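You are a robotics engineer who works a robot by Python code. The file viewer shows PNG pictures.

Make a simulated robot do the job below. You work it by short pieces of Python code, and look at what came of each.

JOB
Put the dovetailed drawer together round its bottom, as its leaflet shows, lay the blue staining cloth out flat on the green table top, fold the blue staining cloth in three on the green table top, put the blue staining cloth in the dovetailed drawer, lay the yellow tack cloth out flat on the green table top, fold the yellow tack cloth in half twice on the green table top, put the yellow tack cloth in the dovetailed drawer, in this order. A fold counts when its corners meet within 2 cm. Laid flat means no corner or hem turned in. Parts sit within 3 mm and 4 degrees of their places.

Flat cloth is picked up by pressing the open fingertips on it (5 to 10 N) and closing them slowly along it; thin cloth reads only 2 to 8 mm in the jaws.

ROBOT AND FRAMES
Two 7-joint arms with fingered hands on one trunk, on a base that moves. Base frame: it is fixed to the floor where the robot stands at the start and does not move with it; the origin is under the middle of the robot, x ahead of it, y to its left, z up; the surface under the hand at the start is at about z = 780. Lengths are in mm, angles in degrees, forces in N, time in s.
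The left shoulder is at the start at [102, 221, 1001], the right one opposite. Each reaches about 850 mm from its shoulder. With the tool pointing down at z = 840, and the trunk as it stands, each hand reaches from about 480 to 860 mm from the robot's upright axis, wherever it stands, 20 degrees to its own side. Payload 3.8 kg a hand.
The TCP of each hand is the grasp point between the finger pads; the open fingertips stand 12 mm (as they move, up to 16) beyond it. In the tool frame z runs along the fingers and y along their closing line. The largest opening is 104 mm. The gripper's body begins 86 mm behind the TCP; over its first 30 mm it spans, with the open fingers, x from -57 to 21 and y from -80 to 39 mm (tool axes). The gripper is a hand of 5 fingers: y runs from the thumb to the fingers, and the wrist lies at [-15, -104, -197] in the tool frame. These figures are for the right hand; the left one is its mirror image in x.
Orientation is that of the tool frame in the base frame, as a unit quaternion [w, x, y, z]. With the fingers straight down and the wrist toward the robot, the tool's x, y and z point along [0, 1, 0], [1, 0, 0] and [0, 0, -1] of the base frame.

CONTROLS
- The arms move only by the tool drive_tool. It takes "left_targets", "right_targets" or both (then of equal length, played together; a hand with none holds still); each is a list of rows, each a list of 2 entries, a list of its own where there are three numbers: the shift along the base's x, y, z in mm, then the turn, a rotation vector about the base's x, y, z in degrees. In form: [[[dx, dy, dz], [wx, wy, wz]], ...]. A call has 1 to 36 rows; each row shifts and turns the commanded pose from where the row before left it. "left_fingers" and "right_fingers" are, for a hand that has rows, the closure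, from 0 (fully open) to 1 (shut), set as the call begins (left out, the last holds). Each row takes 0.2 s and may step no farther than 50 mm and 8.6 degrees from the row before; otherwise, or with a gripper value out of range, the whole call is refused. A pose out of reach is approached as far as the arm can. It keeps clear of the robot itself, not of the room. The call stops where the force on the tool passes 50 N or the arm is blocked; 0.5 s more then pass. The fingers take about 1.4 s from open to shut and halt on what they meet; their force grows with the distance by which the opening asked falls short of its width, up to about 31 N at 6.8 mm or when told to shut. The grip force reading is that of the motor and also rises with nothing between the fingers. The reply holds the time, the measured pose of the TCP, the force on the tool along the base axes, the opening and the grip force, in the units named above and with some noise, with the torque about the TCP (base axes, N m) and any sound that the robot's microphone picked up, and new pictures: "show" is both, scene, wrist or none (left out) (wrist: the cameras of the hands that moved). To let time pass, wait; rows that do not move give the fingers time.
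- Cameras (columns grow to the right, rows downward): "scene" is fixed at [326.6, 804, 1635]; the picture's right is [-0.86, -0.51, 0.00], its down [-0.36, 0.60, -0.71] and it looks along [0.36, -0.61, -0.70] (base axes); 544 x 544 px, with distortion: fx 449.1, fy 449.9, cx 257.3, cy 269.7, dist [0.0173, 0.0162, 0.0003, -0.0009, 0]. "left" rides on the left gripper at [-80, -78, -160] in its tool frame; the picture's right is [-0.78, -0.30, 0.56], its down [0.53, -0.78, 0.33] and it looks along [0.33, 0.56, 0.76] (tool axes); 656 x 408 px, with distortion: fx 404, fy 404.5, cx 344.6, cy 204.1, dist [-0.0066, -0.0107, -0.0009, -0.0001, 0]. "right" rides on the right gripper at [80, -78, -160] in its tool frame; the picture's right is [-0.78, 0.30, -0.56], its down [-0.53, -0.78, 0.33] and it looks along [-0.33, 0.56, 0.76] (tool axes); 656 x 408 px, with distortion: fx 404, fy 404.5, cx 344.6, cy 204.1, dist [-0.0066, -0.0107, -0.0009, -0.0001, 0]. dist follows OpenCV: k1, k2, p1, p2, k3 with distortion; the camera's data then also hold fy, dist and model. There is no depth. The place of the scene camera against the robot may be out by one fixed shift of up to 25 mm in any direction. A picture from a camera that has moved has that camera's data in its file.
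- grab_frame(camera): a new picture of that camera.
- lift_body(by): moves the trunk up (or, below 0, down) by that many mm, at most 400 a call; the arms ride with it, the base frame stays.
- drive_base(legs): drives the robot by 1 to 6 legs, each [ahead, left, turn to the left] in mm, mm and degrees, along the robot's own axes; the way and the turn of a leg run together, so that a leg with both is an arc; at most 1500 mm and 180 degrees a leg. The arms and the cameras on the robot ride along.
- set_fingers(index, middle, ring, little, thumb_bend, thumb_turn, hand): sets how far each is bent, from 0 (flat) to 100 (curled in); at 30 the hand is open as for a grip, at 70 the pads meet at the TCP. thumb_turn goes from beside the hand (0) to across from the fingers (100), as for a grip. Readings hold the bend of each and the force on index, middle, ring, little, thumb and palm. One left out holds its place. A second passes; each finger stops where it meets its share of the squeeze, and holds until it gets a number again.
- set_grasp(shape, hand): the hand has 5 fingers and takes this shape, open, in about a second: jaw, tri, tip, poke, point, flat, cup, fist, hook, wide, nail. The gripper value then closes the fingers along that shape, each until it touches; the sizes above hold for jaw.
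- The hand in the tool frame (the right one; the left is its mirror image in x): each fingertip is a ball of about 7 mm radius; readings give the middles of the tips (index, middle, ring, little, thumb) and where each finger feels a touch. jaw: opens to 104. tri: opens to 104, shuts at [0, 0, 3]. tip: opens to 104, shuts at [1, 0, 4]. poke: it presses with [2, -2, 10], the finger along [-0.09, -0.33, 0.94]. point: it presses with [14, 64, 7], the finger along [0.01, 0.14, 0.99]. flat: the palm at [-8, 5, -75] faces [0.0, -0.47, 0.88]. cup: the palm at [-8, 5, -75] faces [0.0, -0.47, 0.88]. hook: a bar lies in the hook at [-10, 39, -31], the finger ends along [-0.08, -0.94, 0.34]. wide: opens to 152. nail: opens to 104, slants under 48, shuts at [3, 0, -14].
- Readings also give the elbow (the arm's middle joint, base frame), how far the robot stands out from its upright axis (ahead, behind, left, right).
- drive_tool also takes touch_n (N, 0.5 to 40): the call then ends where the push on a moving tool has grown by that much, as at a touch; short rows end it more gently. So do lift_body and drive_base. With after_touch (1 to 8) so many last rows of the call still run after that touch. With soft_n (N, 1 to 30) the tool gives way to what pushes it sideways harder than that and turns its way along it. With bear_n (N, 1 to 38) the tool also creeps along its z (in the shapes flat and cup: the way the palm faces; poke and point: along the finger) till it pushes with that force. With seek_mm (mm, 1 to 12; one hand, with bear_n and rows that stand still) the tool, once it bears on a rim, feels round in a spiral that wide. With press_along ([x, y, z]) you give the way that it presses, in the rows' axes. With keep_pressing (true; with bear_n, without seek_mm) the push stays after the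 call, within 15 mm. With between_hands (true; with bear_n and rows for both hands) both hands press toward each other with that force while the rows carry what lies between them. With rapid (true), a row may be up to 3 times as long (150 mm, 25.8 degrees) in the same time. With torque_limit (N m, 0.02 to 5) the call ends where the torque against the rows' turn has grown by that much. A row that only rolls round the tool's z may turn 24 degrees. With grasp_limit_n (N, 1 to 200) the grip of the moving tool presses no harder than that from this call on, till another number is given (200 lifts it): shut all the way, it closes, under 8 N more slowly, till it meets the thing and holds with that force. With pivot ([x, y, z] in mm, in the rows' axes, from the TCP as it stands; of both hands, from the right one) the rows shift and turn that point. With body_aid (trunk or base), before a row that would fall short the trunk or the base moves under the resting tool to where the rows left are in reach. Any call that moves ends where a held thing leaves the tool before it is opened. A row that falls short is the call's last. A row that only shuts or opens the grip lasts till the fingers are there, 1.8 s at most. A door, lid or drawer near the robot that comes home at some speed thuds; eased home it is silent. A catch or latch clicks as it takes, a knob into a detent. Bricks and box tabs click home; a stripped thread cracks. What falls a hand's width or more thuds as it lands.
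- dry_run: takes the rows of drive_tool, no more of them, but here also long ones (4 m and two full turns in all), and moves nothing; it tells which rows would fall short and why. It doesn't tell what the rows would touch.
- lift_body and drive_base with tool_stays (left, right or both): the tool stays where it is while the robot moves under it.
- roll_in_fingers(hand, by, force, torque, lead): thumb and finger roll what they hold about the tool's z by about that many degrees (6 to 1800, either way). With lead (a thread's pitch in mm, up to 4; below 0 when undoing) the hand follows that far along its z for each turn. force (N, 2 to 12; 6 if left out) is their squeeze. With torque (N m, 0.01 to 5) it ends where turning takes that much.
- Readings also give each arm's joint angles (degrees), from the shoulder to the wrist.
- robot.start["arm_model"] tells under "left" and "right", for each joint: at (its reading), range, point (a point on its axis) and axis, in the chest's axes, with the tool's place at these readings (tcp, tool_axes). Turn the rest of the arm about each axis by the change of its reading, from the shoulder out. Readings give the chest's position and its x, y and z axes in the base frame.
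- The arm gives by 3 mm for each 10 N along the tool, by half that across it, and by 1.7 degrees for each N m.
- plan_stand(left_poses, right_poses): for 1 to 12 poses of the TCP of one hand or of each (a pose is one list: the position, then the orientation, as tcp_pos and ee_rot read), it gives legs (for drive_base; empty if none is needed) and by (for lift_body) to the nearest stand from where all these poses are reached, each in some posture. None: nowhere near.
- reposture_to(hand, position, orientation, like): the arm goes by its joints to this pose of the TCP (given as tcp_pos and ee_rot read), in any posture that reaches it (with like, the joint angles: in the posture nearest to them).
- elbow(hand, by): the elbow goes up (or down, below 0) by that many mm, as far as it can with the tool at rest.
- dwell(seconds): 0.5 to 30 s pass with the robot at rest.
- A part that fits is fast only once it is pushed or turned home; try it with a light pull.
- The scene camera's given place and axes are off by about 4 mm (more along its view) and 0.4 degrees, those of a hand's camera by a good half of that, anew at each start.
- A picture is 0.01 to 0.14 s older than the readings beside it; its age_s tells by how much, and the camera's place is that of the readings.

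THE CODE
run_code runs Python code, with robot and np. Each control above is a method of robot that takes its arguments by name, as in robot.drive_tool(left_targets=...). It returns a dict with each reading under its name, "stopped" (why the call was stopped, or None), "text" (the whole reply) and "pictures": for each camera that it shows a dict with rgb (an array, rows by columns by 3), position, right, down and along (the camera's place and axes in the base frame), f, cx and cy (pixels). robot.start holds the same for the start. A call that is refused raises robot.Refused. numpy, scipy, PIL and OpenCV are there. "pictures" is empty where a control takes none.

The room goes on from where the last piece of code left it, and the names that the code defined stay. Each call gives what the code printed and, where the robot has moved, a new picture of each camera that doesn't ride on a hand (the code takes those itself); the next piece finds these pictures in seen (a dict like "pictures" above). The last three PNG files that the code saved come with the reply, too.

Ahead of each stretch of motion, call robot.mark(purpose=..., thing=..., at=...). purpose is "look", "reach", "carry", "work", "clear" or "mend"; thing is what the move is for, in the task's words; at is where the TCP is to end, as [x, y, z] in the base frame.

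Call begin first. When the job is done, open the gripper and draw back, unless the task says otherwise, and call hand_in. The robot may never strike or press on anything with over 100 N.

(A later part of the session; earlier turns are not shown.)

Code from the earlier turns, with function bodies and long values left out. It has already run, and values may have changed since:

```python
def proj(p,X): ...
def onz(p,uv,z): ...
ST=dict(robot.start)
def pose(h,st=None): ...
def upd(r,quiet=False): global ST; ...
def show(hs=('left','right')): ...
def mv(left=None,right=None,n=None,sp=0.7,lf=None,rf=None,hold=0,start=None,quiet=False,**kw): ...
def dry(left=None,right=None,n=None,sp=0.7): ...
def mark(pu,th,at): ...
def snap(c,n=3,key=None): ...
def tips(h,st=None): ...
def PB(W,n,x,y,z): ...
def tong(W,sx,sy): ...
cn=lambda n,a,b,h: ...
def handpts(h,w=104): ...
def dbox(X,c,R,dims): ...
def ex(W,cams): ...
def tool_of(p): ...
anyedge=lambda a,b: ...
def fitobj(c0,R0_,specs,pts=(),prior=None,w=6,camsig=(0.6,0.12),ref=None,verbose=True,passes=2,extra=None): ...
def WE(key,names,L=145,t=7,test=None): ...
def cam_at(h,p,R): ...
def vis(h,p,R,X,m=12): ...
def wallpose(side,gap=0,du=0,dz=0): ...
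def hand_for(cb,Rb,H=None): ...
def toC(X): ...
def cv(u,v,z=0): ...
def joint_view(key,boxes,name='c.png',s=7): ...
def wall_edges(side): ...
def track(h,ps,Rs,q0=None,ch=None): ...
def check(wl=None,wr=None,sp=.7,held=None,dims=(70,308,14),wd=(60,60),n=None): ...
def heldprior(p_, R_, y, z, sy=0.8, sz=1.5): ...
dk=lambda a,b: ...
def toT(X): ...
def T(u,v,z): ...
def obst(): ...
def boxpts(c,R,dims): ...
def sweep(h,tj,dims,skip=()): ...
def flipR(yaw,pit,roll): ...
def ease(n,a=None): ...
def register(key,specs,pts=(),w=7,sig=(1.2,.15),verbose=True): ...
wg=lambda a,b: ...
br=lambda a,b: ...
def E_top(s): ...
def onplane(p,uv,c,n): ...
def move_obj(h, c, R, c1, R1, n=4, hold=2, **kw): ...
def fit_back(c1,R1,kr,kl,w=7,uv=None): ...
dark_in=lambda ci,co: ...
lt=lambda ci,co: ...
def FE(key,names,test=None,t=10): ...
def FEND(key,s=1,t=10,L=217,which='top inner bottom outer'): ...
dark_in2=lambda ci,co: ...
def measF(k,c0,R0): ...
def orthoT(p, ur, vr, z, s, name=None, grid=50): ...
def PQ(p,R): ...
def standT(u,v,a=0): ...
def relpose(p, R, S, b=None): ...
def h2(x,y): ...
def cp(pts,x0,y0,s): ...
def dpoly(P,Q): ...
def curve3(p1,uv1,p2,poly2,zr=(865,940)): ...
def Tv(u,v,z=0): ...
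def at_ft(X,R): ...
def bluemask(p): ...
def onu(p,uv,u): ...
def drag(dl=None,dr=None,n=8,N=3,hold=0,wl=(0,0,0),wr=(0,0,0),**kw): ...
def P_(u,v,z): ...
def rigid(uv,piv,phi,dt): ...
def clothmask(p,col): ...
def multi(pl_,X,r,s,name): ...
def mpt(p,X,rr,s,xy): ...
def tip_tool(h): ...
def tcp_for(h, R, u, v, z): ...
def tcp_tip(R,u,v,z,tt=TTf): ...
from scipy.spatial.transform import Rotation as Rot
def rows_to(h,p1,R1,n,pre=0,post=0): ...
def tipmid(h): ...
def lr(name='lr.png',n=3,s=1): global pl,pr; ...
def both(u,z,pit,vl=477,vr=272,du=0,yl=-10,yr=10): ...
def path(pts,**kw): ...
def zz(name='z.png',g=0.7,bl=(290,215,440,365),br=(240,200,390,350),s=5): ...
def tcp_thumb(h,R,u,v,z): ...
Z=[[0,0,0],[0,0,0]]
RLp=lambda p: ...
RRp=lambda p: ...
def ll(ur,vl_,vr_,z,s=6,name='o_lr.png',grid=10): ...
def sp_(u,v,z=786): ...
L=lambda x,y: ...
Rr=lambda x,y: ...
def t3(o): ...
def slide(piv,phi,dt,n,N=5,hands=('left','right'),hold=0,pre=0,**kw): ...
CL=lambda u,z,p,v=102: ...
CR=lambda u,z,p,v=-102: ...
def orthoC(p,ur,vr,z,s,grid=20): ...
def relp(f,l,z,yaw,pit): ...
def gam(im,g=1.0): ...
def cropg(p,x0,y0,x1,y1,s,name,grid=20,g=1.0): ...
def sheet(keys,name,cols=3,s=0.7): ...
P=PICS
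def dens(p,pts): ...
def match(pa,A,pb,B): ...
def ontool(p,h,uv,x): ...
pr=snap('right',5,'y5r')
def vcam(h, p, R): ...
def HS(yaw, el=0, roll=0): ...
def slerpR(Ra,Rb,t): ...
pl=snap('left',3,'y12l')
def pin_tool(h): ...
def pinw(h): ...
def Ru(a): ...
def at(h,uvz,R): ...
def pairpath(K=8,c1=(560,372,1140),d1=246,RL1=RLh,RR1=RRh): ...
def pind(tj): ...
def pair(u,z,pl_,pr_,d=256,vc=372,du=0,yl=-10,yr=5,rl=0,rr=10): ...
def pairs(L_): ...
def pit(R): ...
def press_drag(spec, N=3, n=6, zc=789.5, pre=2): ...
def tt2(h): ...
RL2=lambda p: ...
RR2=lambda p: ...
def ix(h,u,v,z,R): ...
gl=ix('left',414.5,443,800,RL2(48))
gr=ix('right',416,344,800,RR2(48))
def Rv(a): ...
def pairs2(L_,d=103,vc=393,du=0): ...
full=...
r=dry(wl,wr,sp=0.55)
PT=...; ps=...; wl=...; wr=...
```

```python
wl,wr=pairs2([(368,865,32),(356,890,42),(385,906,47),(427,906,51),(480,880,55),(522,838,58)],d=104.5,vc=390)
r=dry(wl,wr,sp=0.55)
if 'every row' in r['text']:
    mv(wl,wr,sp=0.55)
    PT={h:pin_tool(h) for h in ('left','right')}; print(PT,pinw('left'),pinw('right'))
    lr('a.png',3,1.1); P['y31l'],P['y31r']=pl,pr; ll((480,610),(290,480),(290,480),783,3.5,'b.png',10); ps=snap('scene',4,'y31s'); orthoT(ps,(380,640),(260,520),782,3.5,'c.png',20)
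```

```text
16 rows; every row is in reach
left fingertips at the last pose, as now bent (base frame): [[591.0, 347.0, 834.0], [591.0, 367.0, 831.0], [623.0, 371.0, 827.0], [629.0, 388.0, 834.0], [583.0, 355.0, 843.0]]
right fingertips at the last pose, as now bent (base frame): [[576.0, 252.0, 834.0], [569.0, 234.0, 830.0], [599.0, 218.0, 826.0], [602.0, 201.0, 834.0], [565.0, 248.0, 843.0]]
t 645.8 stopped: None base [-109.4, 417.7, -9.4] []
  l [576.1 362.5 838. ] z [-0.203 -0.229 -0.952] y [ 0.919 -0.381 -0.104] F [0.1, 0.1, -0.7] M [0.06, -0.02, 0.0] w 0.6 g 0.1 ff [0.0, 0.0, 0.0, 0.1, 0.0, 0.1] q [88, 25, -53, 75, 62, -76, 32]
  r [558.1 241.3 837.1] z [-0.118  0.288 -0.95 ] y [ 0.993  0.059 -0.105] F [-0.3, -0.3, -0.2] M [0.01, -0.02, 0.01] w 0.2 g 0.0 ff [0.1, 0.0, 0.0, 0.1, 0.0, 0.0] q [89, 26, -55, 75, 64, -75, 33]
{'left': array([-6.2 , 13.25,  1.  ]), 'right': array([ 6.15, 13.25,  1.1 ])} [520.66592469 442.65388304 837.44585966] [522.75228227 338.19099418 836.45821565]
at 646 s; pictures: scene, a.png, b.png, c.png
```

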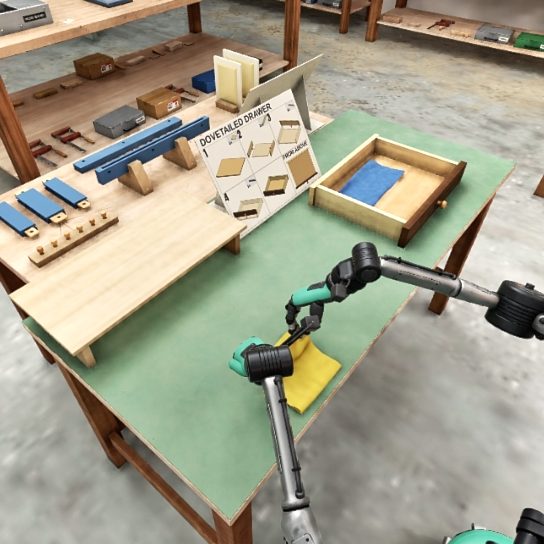

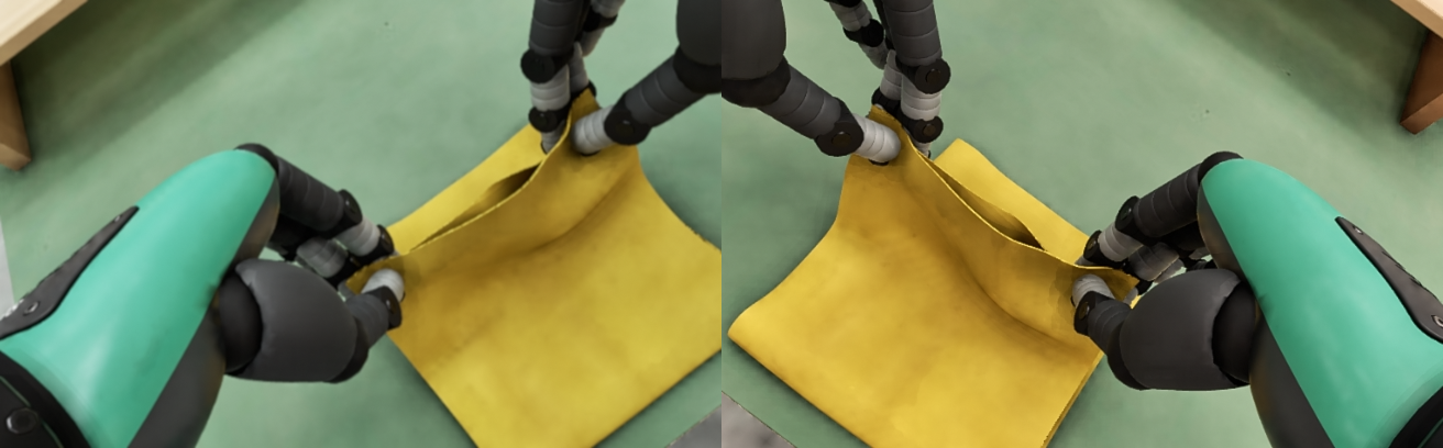

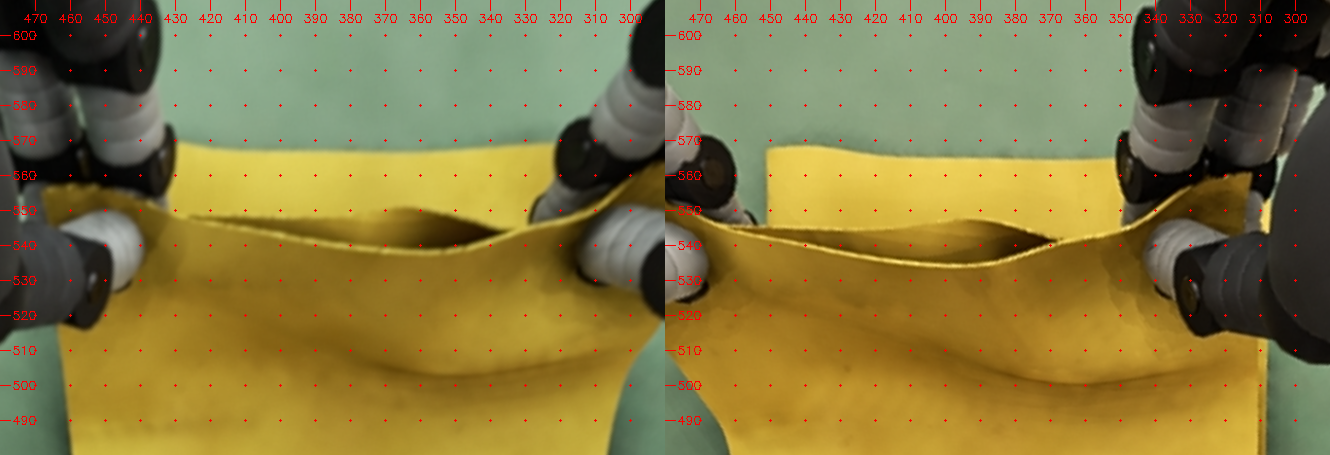

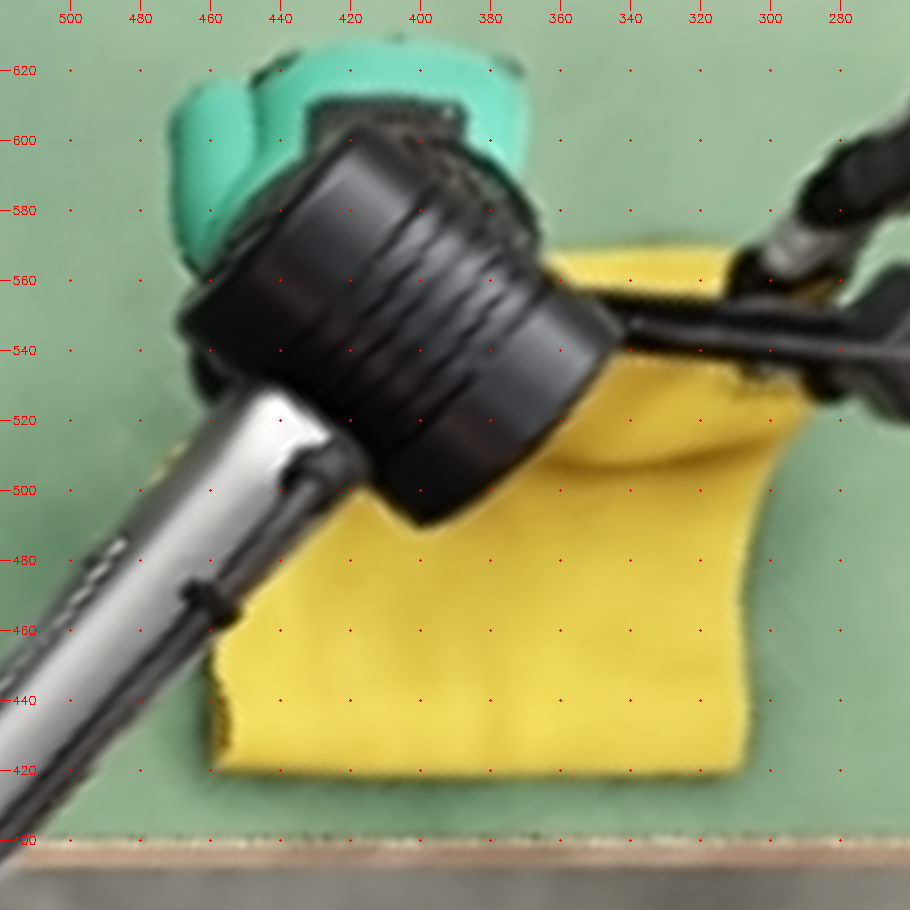

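```python
w1=pairs2([(540,820,58)],d=104.5,vc=382); w2=pairs2([(552,803.5,57)],d=104.5,vc=377.5,du=1)
wl=w1[0]+w2[0]; wr=w1[1]+w2[1]
mv(wl,wr,n=5,grasp_limit_n=20)
print(pinw('left'),pinw('right')); print(toT(tips('left')).round(1),toT(tips('right')).round(1))
lr('a.png',3,1.1); P['y32l'],P['y32r']=pl,pr; ll((470,600),(290,480),(290,480),785,3.5,'b.png',10); ps=snap('scene',4,'y32s'); orthoT(ps,(380,640),(260,520),782,3.5,'c.png',20)
```

```text
t 647.5 stopped: None base [-109.4, 417.7, -9.4] []
  l [607.5 343.7 806.2] z [-0.194 -0.235 -0.952] y [ 0.922 -0.376 -0.095] F [0.1, 0.8, 0.2] M [-0.01, -0.03, 0.02] w 0.4 g 0.0 ff [0.1, 0.0, 0.0, 0.1, 0.0, 0.1] q [88, 19, -54, 63, 60, -70, 28]
  r [584.7 225.6 806.3] z [-0.104  0.286 -0.953] y [ 0.994  0.058 -0.091] F [-0.1, -0.1, 0.2] M [-0.02, 0.02, 0.02] w 0.4 g 0.2 ff [0.1, 0.0, 0.0, 0.0, 0.0, 0.0] q [88, 23, -55, 66, 63, -70, 26]
[554.77374962 429.30242588 805.78738301] [551.57242151 327.03973578 805.82420074]
[[558.7 426.  801. ]
 [555.6 446.  797.4]
 [587.2 454.6 793.7]
 [593.8 472.8 801.1]
 [550.6 432.9 810.8]] [[556.2 329.8 800.7]
 [552.4 311.5 798.3]
 [583.5 300.6 793.6]
 [590.5 285.  801.2]
 [547.  324.3 810.9]]
at 648 s; pictures: scene, a.png, b.png, c.png
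```

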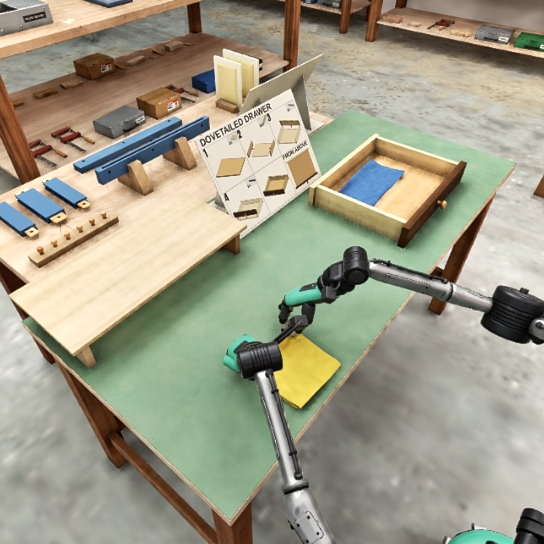

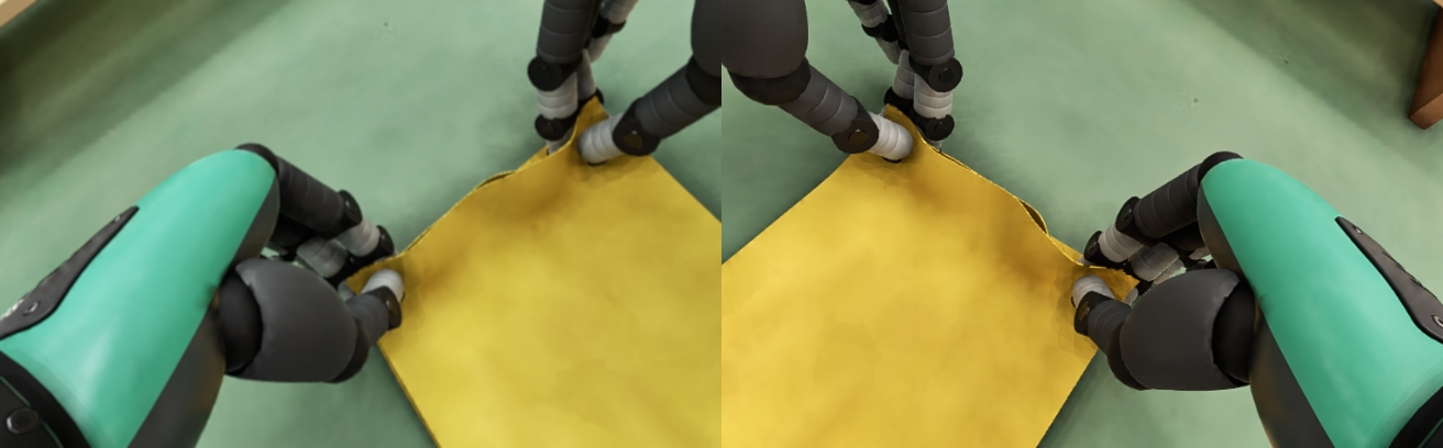

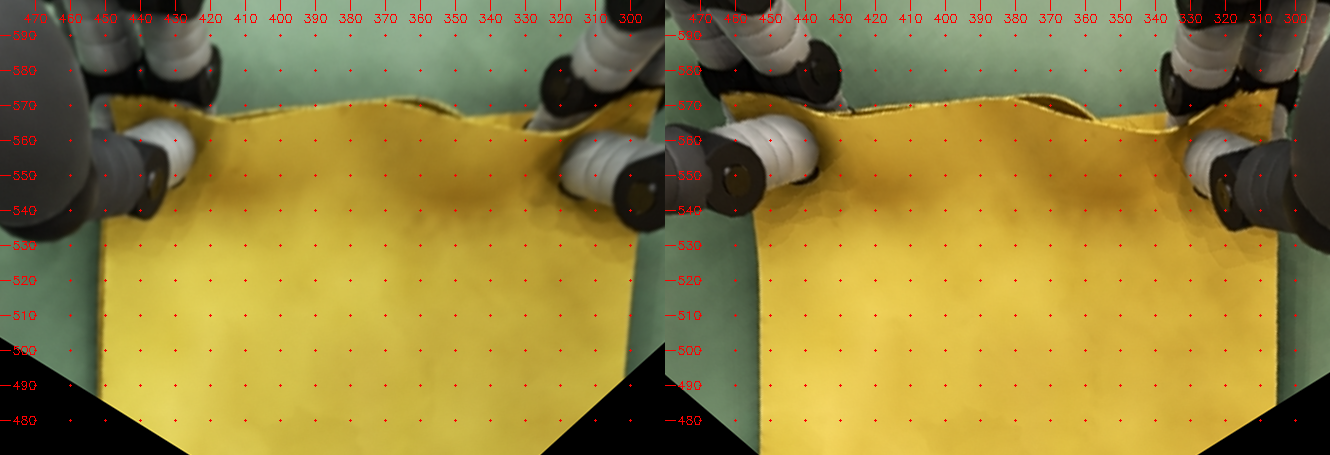

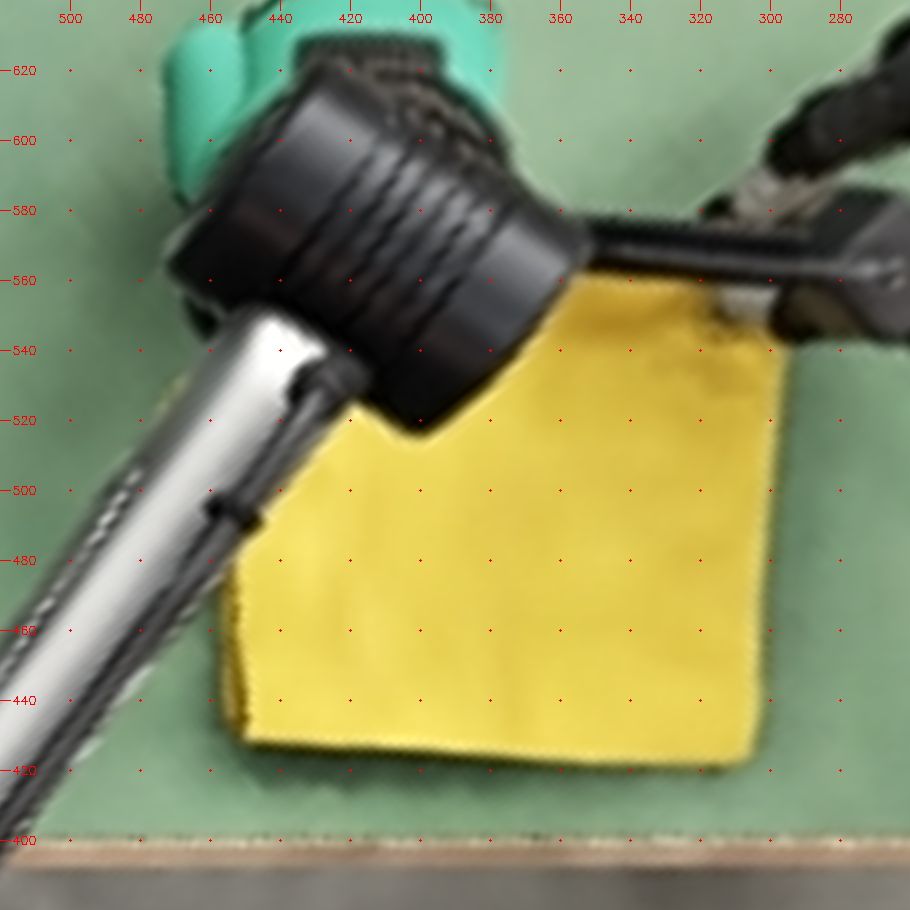

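```python
a={}
for h,R2 in (('left',RL2),('right',RR2)):
    p,R=pose(h); q=toT(p)[0]
    a[h+'_targets']=rows_to(h,T(q[0]+34,q[1],806),Rv(48)@R2(50),6,pre=2,post=1)
print(robot.dry_run(**a)['text'][:60])
mark('clear','yellow tack cloth',T(575,318,806))
upd(robot.drive_tool(**a,left_fingers=0.64,right_fingers=0.64))
print(toT(tips('left')).round(1),toT(tips('right')).round(1))
lr('a.png',4,1.1); P['y33l'],P['y33r']=pl,pr; ll((470,600),(290,480),(290,480),785,3.5,'b.png',10); ps=snap('scene',4,'y33s'); orthoT(ps,(380,640),(260,520),782,3.5,'c.png',20)
```

```text
every row is in reach
left fingertips at the last pose, as n
t 650.0 stopped: None base [-109.4, 417.7, -9.4] []
  l [640.5 338.5 805.6] z [-0.037 -0.26  -0.965] y [ 0.924 -0.377  0.067] F [-0.5, 0.2, -0.6] M [0.0, 0.01, 0.02] w 38.7 g 0.0 ff [0.0, 0.1, 0.1, 0.0, 0.1, 0.1] q [87, 18, -54, 62, 56, -61, 25]
  r [619.7 219.2 807. ] z [ 0.045  0.261 -0.964] y [0.996 0.063 0.064] F [-1.1, 0.4, -0.4] M [-0.05, -0.02, -0.01] w 37.3 g 0.0 ff [0.1, 0.1, 0.1, 0.0, 0.0, 0.1] q [87, 22, -54, 64, 59, -61, 23]
[[600.3 426.8 805.2]
 [604.2 443.5 801.8]
 [608.2 457.7 801. ]
 [613.7 475.6 807.8]
 [550.  443.8 801.2]] [[600.1 330.6 805.7]
 [603.1 314.4 802.4]
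 [607.6 297.  801.4]
 [613.8 280.4 809.7]
 [548.9 312.1 802.7]]
at 650 s; pictures: scene, a.png, b.png, c.png
```

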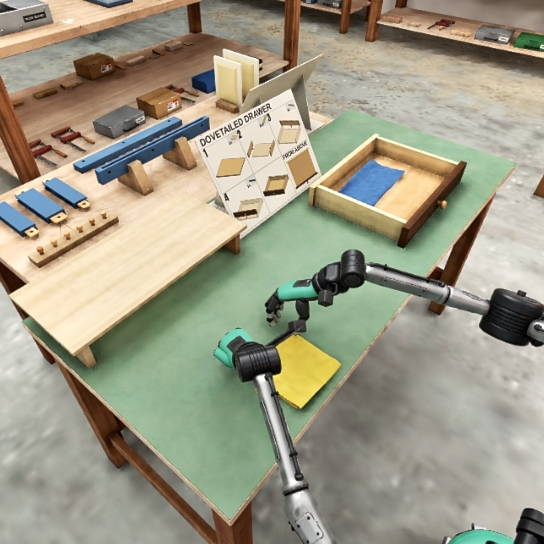

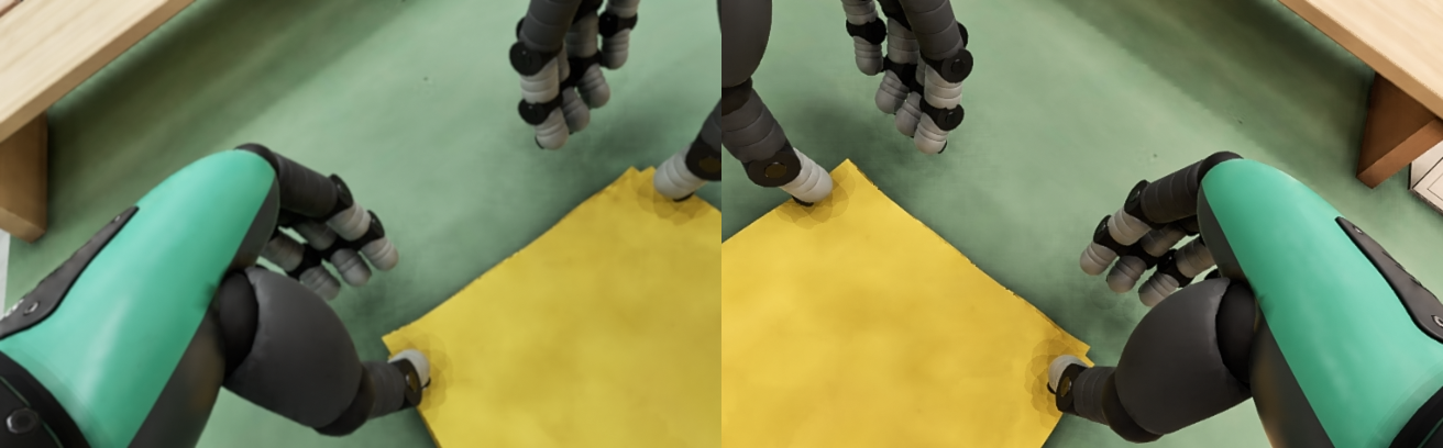

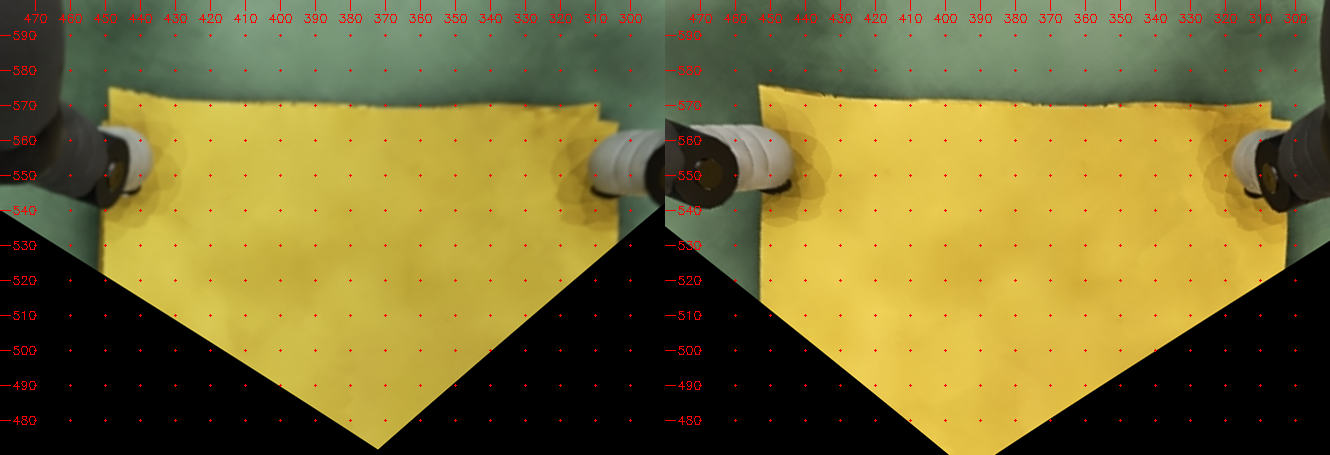

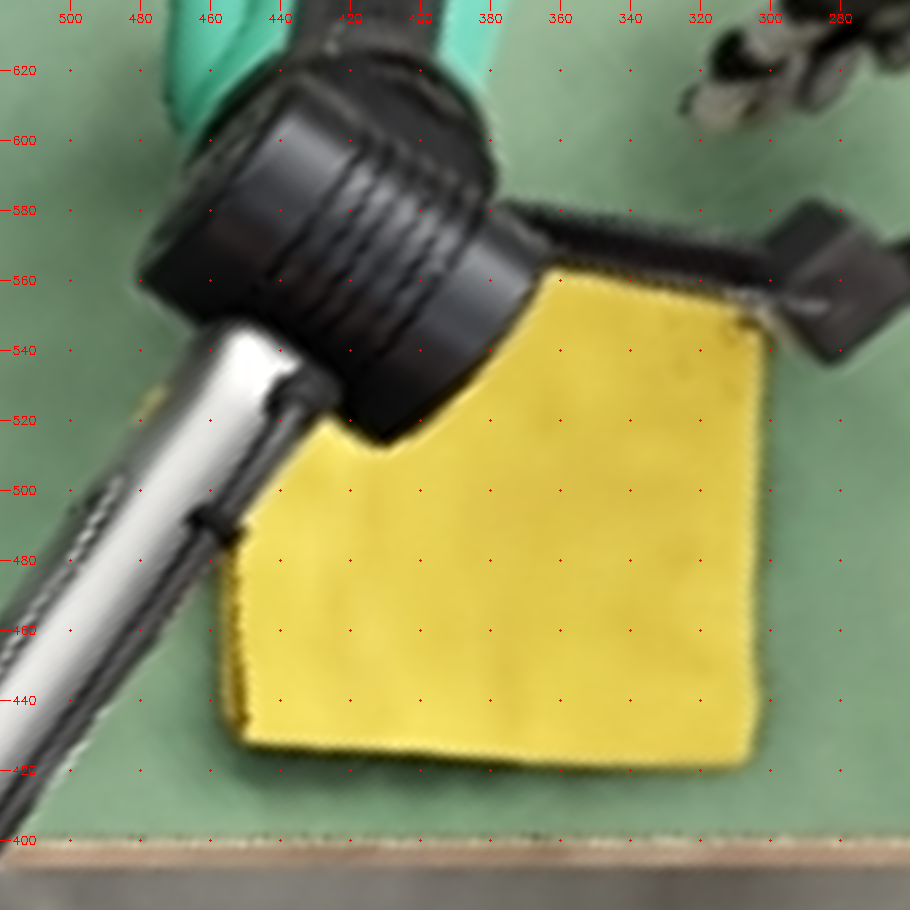

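```python
Rl=Rv(18)@RL2(50); Rr_=Rv(18)@RR2(50)
hl=ix('left',440,433,868,Rl); hr=ix('right',440,328,868,Rr_)
wl=[(T(572,438,836),Rv(46)@RL2(50)),(T(500,441,866),Rv(32)@RL2(50)),(hl,Rl)]
wr=[(T(572,317,836),Rv(46)@RR2(50)),(T(500,319,866),Rv(32)@RR2(50)),(hr,Rr_)]
r=dry(wl,wr); tj=check(wl,wr,wd=(38,38))
mark('clear','yellow tack cloth',hr)
mv(wl,wr)
lr('a.png',5,1.1); P['y34l'],P['y34r']=pl,pr; ll((400,600),(290,480),(290,480),785,3.5,'b.png',10); ps=snap('scene',6,'y34s'); orthoT(ps,(380,640),(260,520),782,3.5,'c.png',20)
```

```text
7 rows; every row is in reach
left fingertips at the last pose, as now bent (base frame): [[516.0, 350.0, 877.0], [525.0, 365.0, 876.0], [531.0, 380.0, 877.0], [535.0, 398.0, 886.0], [479.0, 374.0, 849.0]]
right fingertips at the last pose, as now bent (base frame): [[500.0, 253.0, 876.0], [502.0, 236.0, 874.0], [503.0, 219.0, 876.0], [502.0, 203.0, 886.0], [456.0, 243.0, 847.0]]
left rows 7 maxerr 0 min margin 20 elbow clear 180 end q [ 68.  46. -54. 124.  18. -58.  58.] [232. 779. 879.]
right rows 7 maxerr 0 min margin 19 elbow clear 182 end q [ 67.  50. -52. 125.  21. -55.  57.] [ 79. -52. 887.]
hand-hand [90, 90, 89, 89, 90, 90, 91, 91]
t 652.0 stopped: None base [-109.4, 417.7, -9.4] []
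  l [496.9 365.8 866.1] z [ 0.436 -0.34  -0.833] y [ 0.766 -0.345  0.542] F [0.2, 0.2, 0.7] M [0.0, -0.02, 0.02] w 38.7 g 0.0 ff [0.0, 0.0, 0.0, 0.0, 0.0, 0.0] q [68, 46, -54, 124, 18, -58, 59]
  r [475.8 243.8 864.7] z [ 0.525  0.177 -0.832] y [0.835 0.083 0.545] F [-0.6, -0.3, -0.3] M [0.0, -0.01, 0.0] w 37.3 g 0.1 ff [0.0, 0.0, 0.1, 0.0, 0.0, 0.0] q [66, 50, -52, 125, 20, -55, 58]
at 652 s; pictures: scene, a.png, b.png, c.png
```

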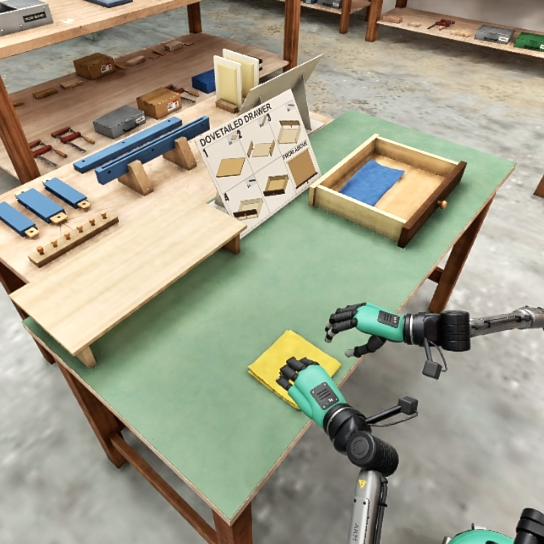

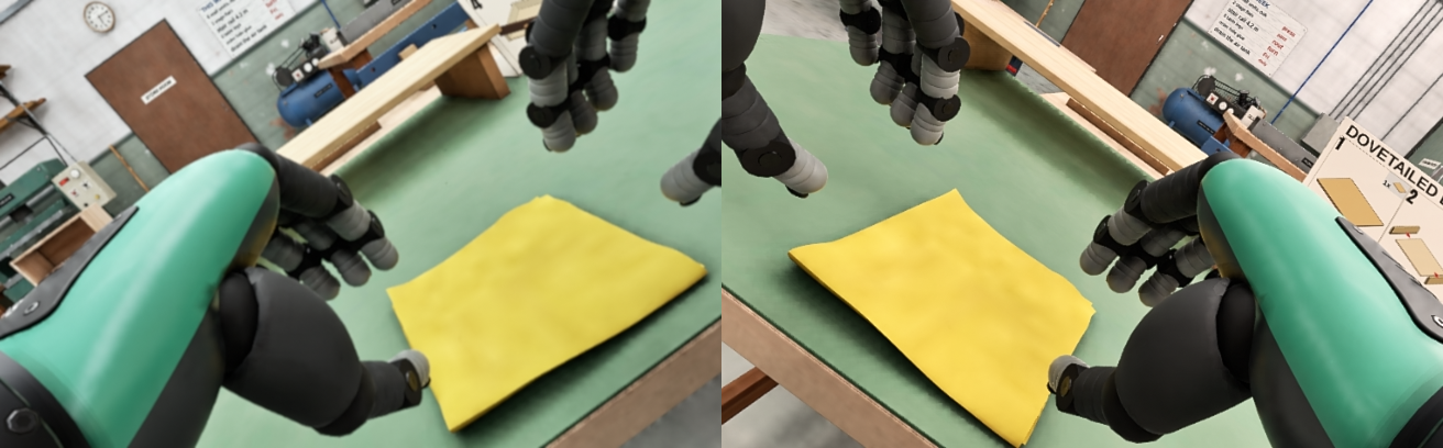

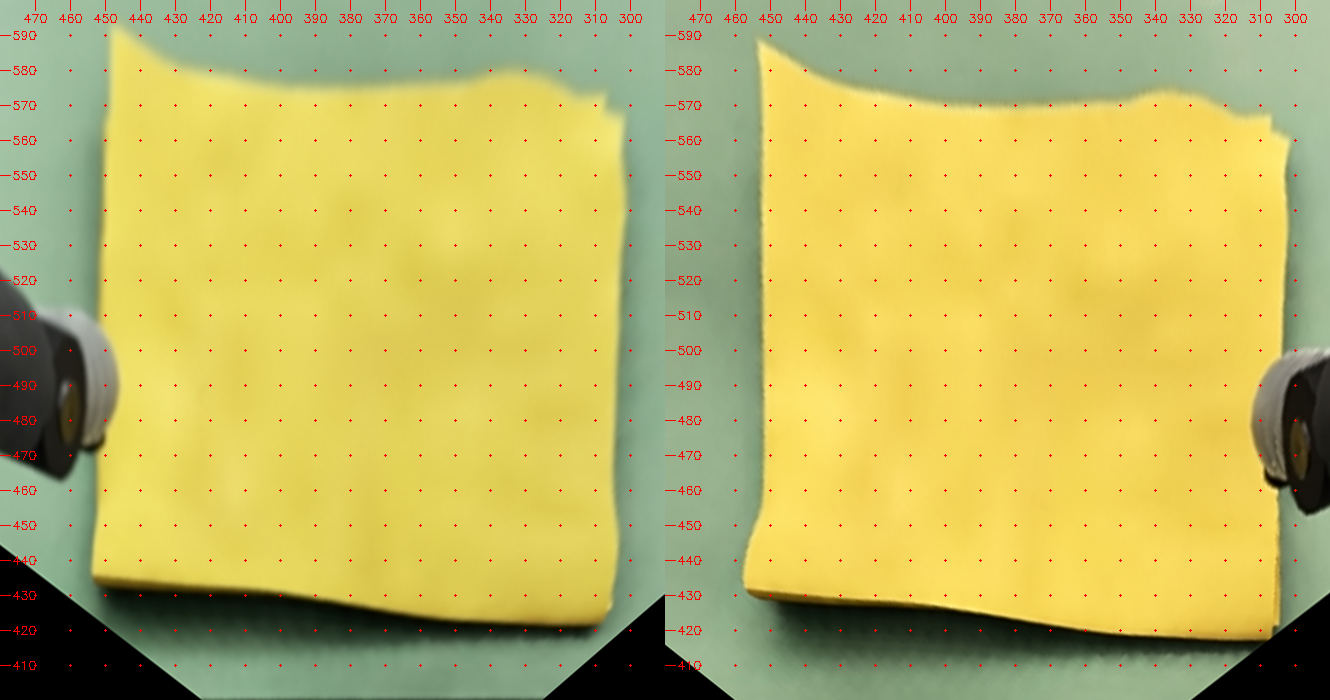

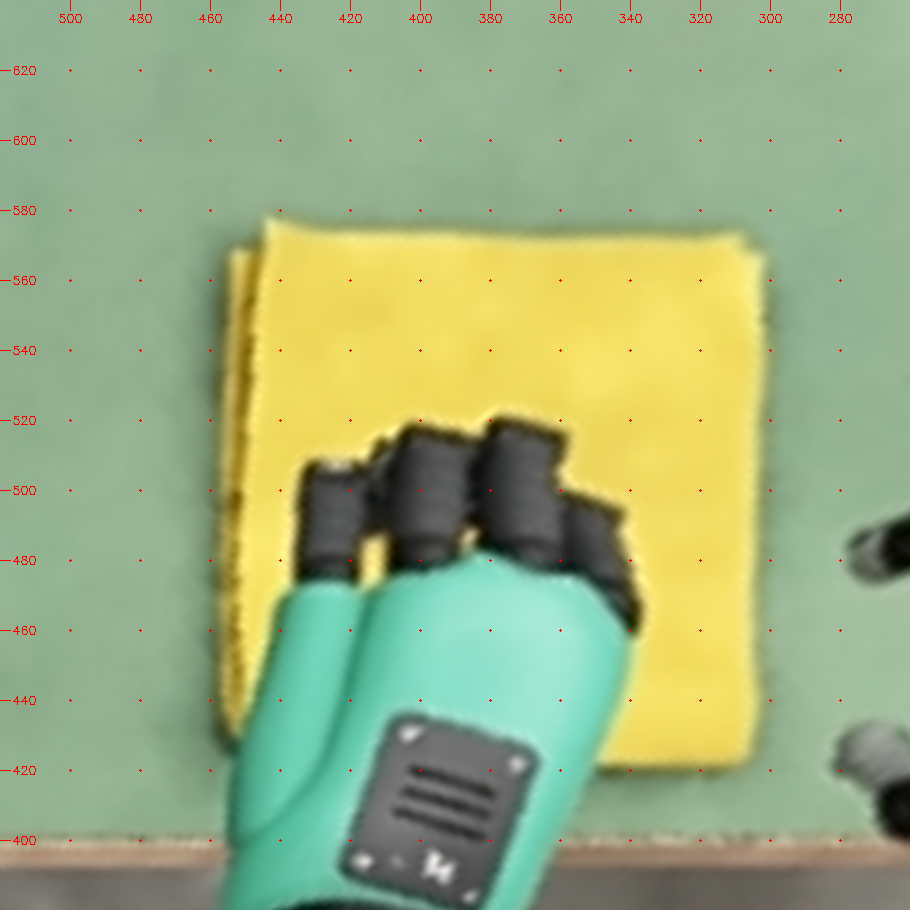

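```python
def lrp(x,y): return (x/1.1,y/1.1) if x<722 else ((x-722)/1.1,y/1.1)
def osc(x,y,z=782): return np.ravel(proj(ps,T(640-y/3.5,520-x/3.5,z)))
print('far-left top',t3([(pl,lrp(388,290)),(pr,lrp(955,188)),(ps,osc(268,218))]))
print('far-left low',toT(onz(ps,osc(232,251),785)).round(1))
print('far-right top',t3([(pl,lrp(548,195)),(pr,lrp(1095,310)),(ps,osc(765,254))]))
print('far-right 2nd',t3([(pl,lrp(537,197)),(pr,lrp(1091,302)),(ps,osc(742,233))]))
print('near-left',t3([(pl,lrp(450,430)),(pr,lrp(789,253))]))
print('near-right',t3([(pl,lrp(707,272)),(pr,lrp(1022,446)),(ps,osc(752,765))]))
Rl=Rv(24)@RL2(50); Rr_=Rv(24)@RR2(50)
mark('reach','yellow tack cloth',ix('right',445,327,792,Rr_))
for h in ('left','right'): upd(robot.set_fingers(index=68,middle=68,ring=45,little=45,thumb_bend=24,hand=h),True)
mv([(ix('left',448,430,818,Rl),Rl)],[(ix('right',445,327,812,Rr_),Rr_)],n=5,grasp_limit_n=10)
for h in ('left','right'): print(h,ST[h+'_bend'],toT(tips(h)).round(1).tolist())
lr('a.png',3,1.1)
```

```text
far-left top (array([573.2, 447.5, 793.2]), [[-1.3, 2.1], [0.9, 0.5], [0.3, -0.6]])
far-left low [[567.  455.2 785. ]]
far-right top (array([566.9, 301.7, 782.6]), [[-0.2, 1.3], [1.2, -0.5], [0.1, 0.0]])
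far-right 2nd (array([573.1, 307.8, 782.8]), [[-0.0, 1.7], [0.9, -0.7], [0.2, -0.2]])
near-left (array([426.1, 451.7, 792.9]), [[1.9, 2.9], [2.5, -2.3]])
near-right (array([421.6, 306.6, 784. ]), [[3.8, 0.2], [-0.8, -1.9], [-0.3, -0.2]])
t 656.0 stopped: None base [-109.4, 417.7, -9.4] []
  l [507.7 362.4 815.2] z [ 0.35  -0.325 -0.879] y [ 0.814 -0.359  0.457] F [0.1, -0.3, 0.8] M [0.02, -0.01, 0.06] w 60.0 g 0.0 ff [0.1, 0.1, 0.0, 0.1, 0.1, 0.0] q [67, 44, -57, 118, 20, -55, 58]
  r [484.2 242.8 808.7] z [ 0.43   0.194 -0.882] y [0.89  0.071 0.45 ] F [-0.5, 0.4, 1.0] M [-0.01, 0.0, 0.01] w 59.7 g 0.0 ff [0.1, 0.0, 0.0, 0.1, 0.0, 0.0] q [65, 49, -55, 119, 22, -52, 57]
left [67.0, 68.0, 45.0, 46.0, 33.0, 100.0] [[449.1, 431.5, 817.3], [454.7, 448.1, 814.6], [484.3, 457.0, 829.5], [484.2, 473.9, 836.4], [388.1, 460.3, 785.4]]
right [68.0, 68.0, 45.0, 47.0, 34.0, 100.0] [[445.8, 327.7, 810.8], [451.3, 311.3, 808.1], [481.1, 301.1, 823.2], [478.7, 285.2, 829.0], [384.3, 298.5, 779.9]]
at 656 s; pictures: scene, a.png
```

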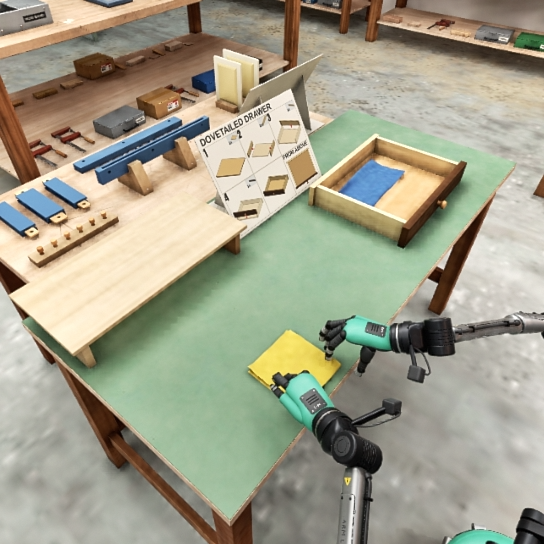

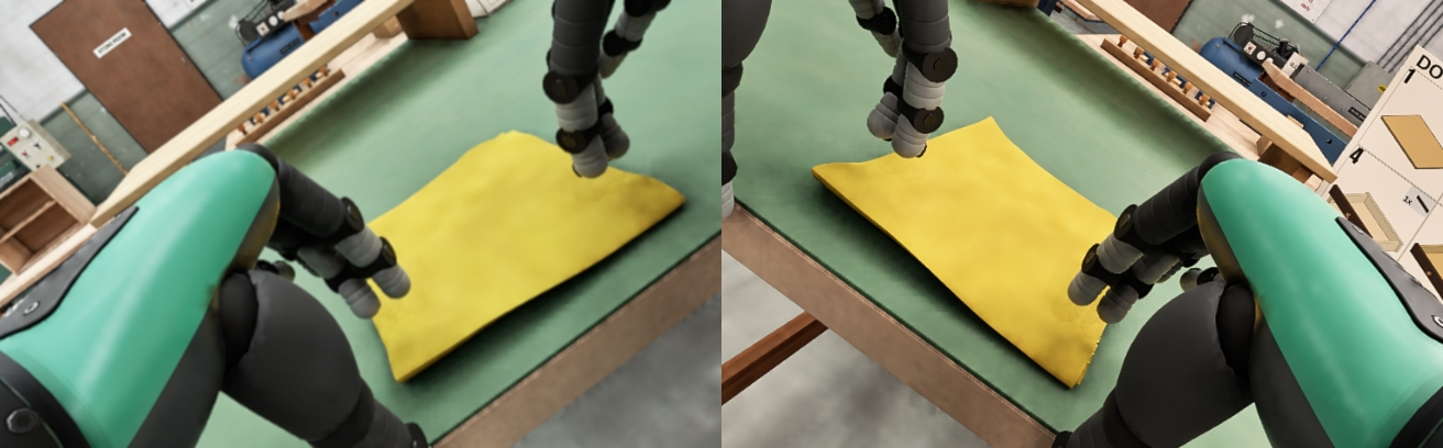

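```python
def press_drag(spec,N=3,n=6,zc=789.5,pre=2,nd=1):
    a={}
    for h,(u1,dv,R1) in spec.items():
        p0,R0=pose(h); tm=tipmid(h); tt=tt2(h)
        dz=zc-tm[2]; pa=p0+[0,0,dz]; ed=np.diff(ease(nd)) if nd>1 else [1]
        p1=T(u1,tm[1]+dv,zc)-R1@tt; e=ease(n); w=np.degrees(Rot.from_matrix(R1@R0.T).as_rotvec())
        a[h+'_targets']=[[[0,0,float(dz*k)],[0,0,0]] for k in ed]+[Z]*pre+[[((p1-pa)*(e[i+1]-e[i])).tolist(),(w*(e[i+1]-e[i])).tolist()] for i in range(n)]+[Z]
    return upd(robot.drive_tool(**a,bear_n=N,press_along=[0,0,-1]))
mark('work','yellow tack cloth',ix('right',402,327,790,RR2(50)))
press_drag({'left':(404.5,0,RL2(50)),'right':(404.5,0,RR2(50))},N=3.5,n=7,zc=792.5,pre=2,nd=3)
for h in ('left','right'): print(h,ST[h+'_bend'],toT(tips(h)).round(1).tolist())
lr('a.png',3,1.1); zz('b.png',0.7,(290,215,440,365),(240,200,390,350),4); ps=snap('scene',4,'y35s'); orthoT(ps,(350,610),(260,520),782,3.5,'c.png',20)
```

```text
t 659.1 stopped: None base [-109.4, 417.7, -9.4] []
  l [460.  369.1 783.7] z [ 0.665 -0.376 -0.645] y [ 0.563 -0.316  0.764] F [0.6, 0.1, 1.5] M [-0.03, -0.01, 0.02] w 60.9 g 0.0 ff [0.0, 0.0, 0.0, 0.0, 0.0, 0.0] q [40, 46, -54, 126, -33, -43, 76]
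  r [440.5 250.5 783.8] z [ 0.758  0.141 -0.637] y [0.626 0.12  0.771] F [0.0, 0.4, 2.7] M [-0.02, -0.04, 0.0] w 60.6 g 0.1 ff [0.1, 0.1, 0.0, 0.0, 0.0, 0.0] q [36, 50, -48, 127, -33, -39, 78]
left [66.0, 67.0, 45.0, 47.0, 34.0, 100.0] [[401.4, 429.7, 788.2], [405.6, 446.5, 789.0], [426.8, 455.9, 813.9], [422.4, 473.3, 820.8], [356.3, 459.0, 734.9]]
right [67.0, 66.0, 45.0, 48.0, 34.0, 100.0] [[401.0, 327.6, 790.0], [407.6, 312.4, 788.8], [426.8, 301.8, 815.1], [422.2, 284.8, 820.4], [357.0, 298.6, 735.2]]
at 659 s; pictures: scene, a.png, b.png, c.png
```

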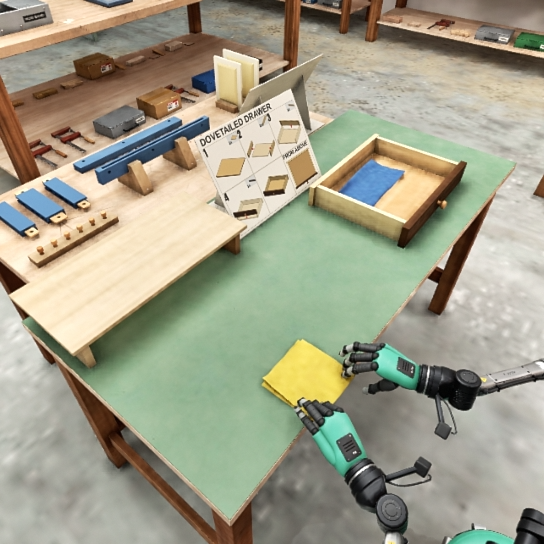

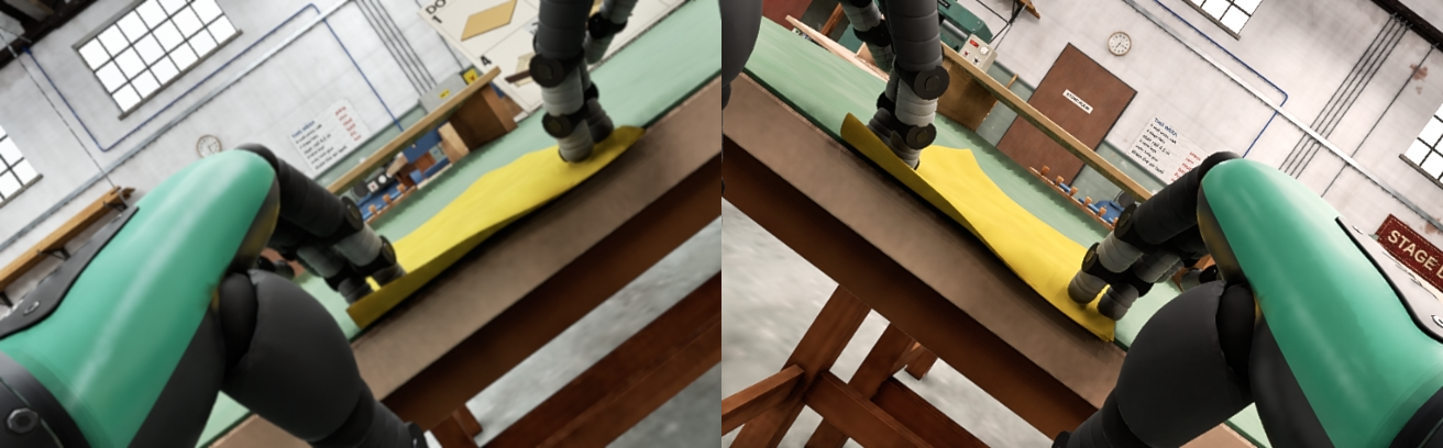

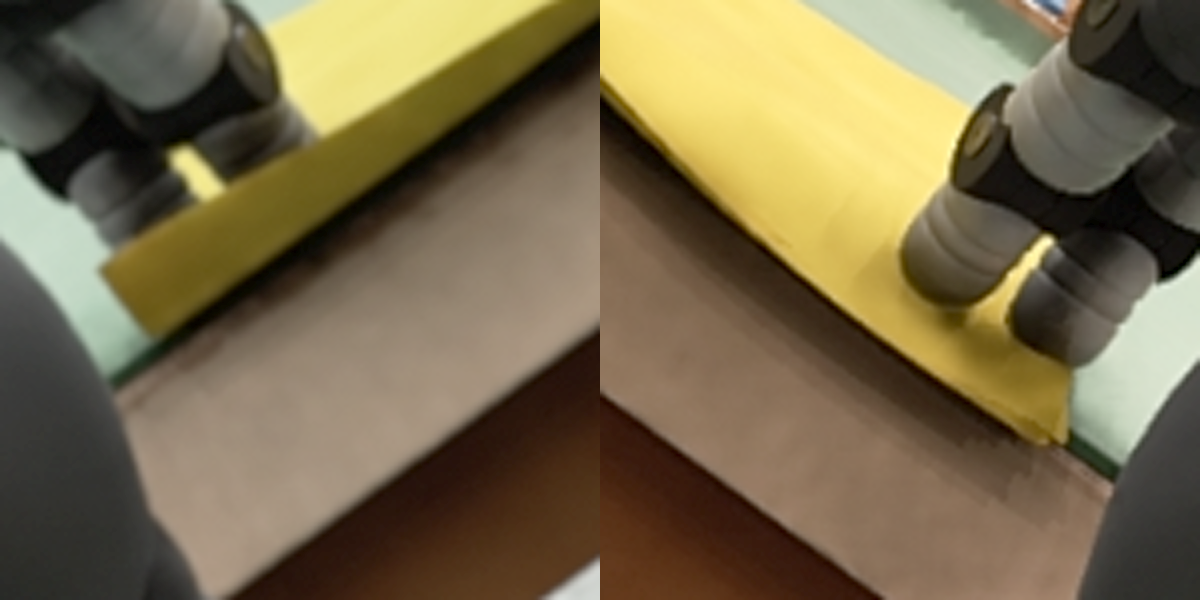

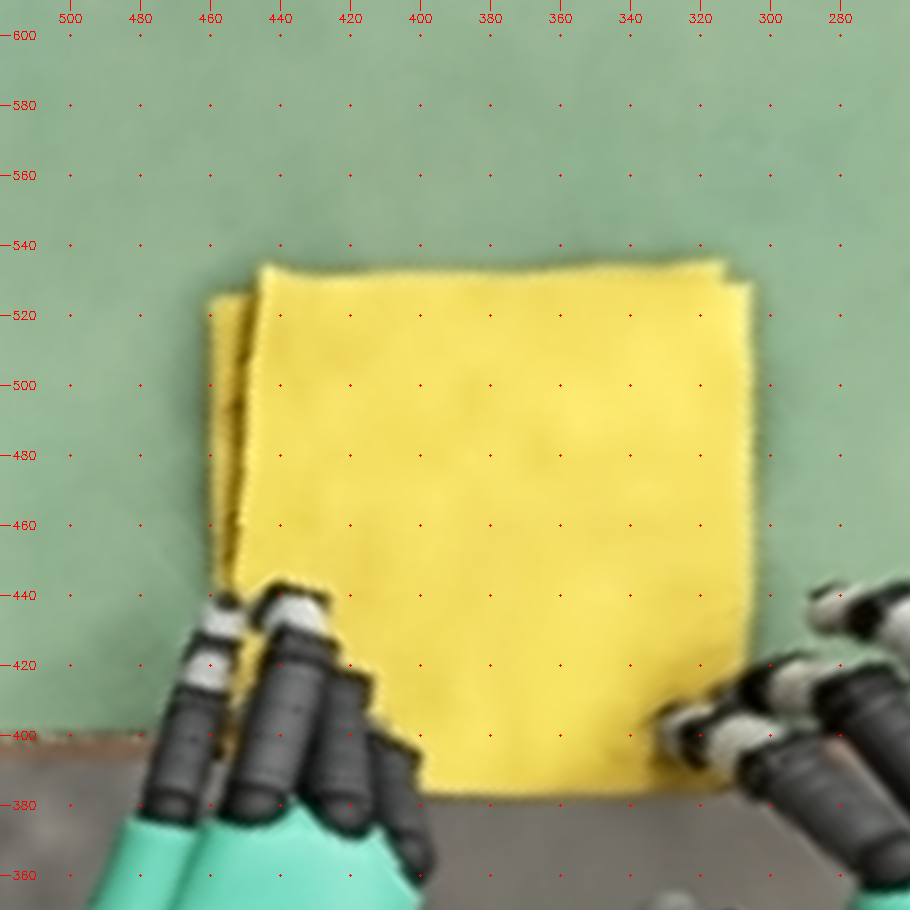

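```python
for h in ('left','right'): upd(robot.set_fingers(thumb_bend=82,hand=h),True)
upd(robot.dwell(seconds=0.5),True)
show()
for h in ('left','right'): print(h,ST[h+'_bend'],toT(tips(h)).round(1).tolist())
lr('a.png',3,1.1); P['y36l'],P['y36r']=pl,pr; zz('b.png',0.7,(290,195,440,345),(240,190,390,340),4); zz('c.png',0.7,(470,60,620,210),(70,60,220,210),4)
```

```text
t 662.3 stopped: None base [-109.4, 417.7, -9.4] []
  l [460.6 368.2 783.4] z [ 0.667 -0.377 -0.643] y [ 0.56  -0.316  0.766] F [0.8, -0.4, 3.6] M [0.01, -0.07, -0.01] w 2.2 g 0.2 ff [0.1, 0.0, 0.0, 0.0, 0.1, 0.0] q [40, 46, -54, 126, -33, -43, 76]
  r [440.6 250.5 783.6] z [ 0.758  0.141 -0.637] y [0.626 0.12  0.771] F [0.6, -0.4, 1.0] M [-0.01, -0.02, -0.02] w 2.5 g 0.1 ff [0.1, 0.0, 0.0, 0.1, 0.0, 0.0] q [36, 50, -48, 127, -33, -39, 78]
left [61.0, 64.0, 45.0, 45.0, 76.0, 100.0] [[405.5, 426.8, 792.1], [410.3, 445.0, 791.0], [427.4, 455.0, 813.7], [425.5, 471.9, 823.3], [392.9, 434.2, 784.7]]
right [62.0, 64.0, 45.0, 45.0, 78.0, 100.0] [[405.1, 329.1, 792.3], [409.7, 311.9, 791.4], [426.9, 301.8, 814.9], [425.1, 286.1, 824.1], [390.7, 322.2, 783.4]]
at 662 s; pictures: scene, a.png, b.png, c.png
```

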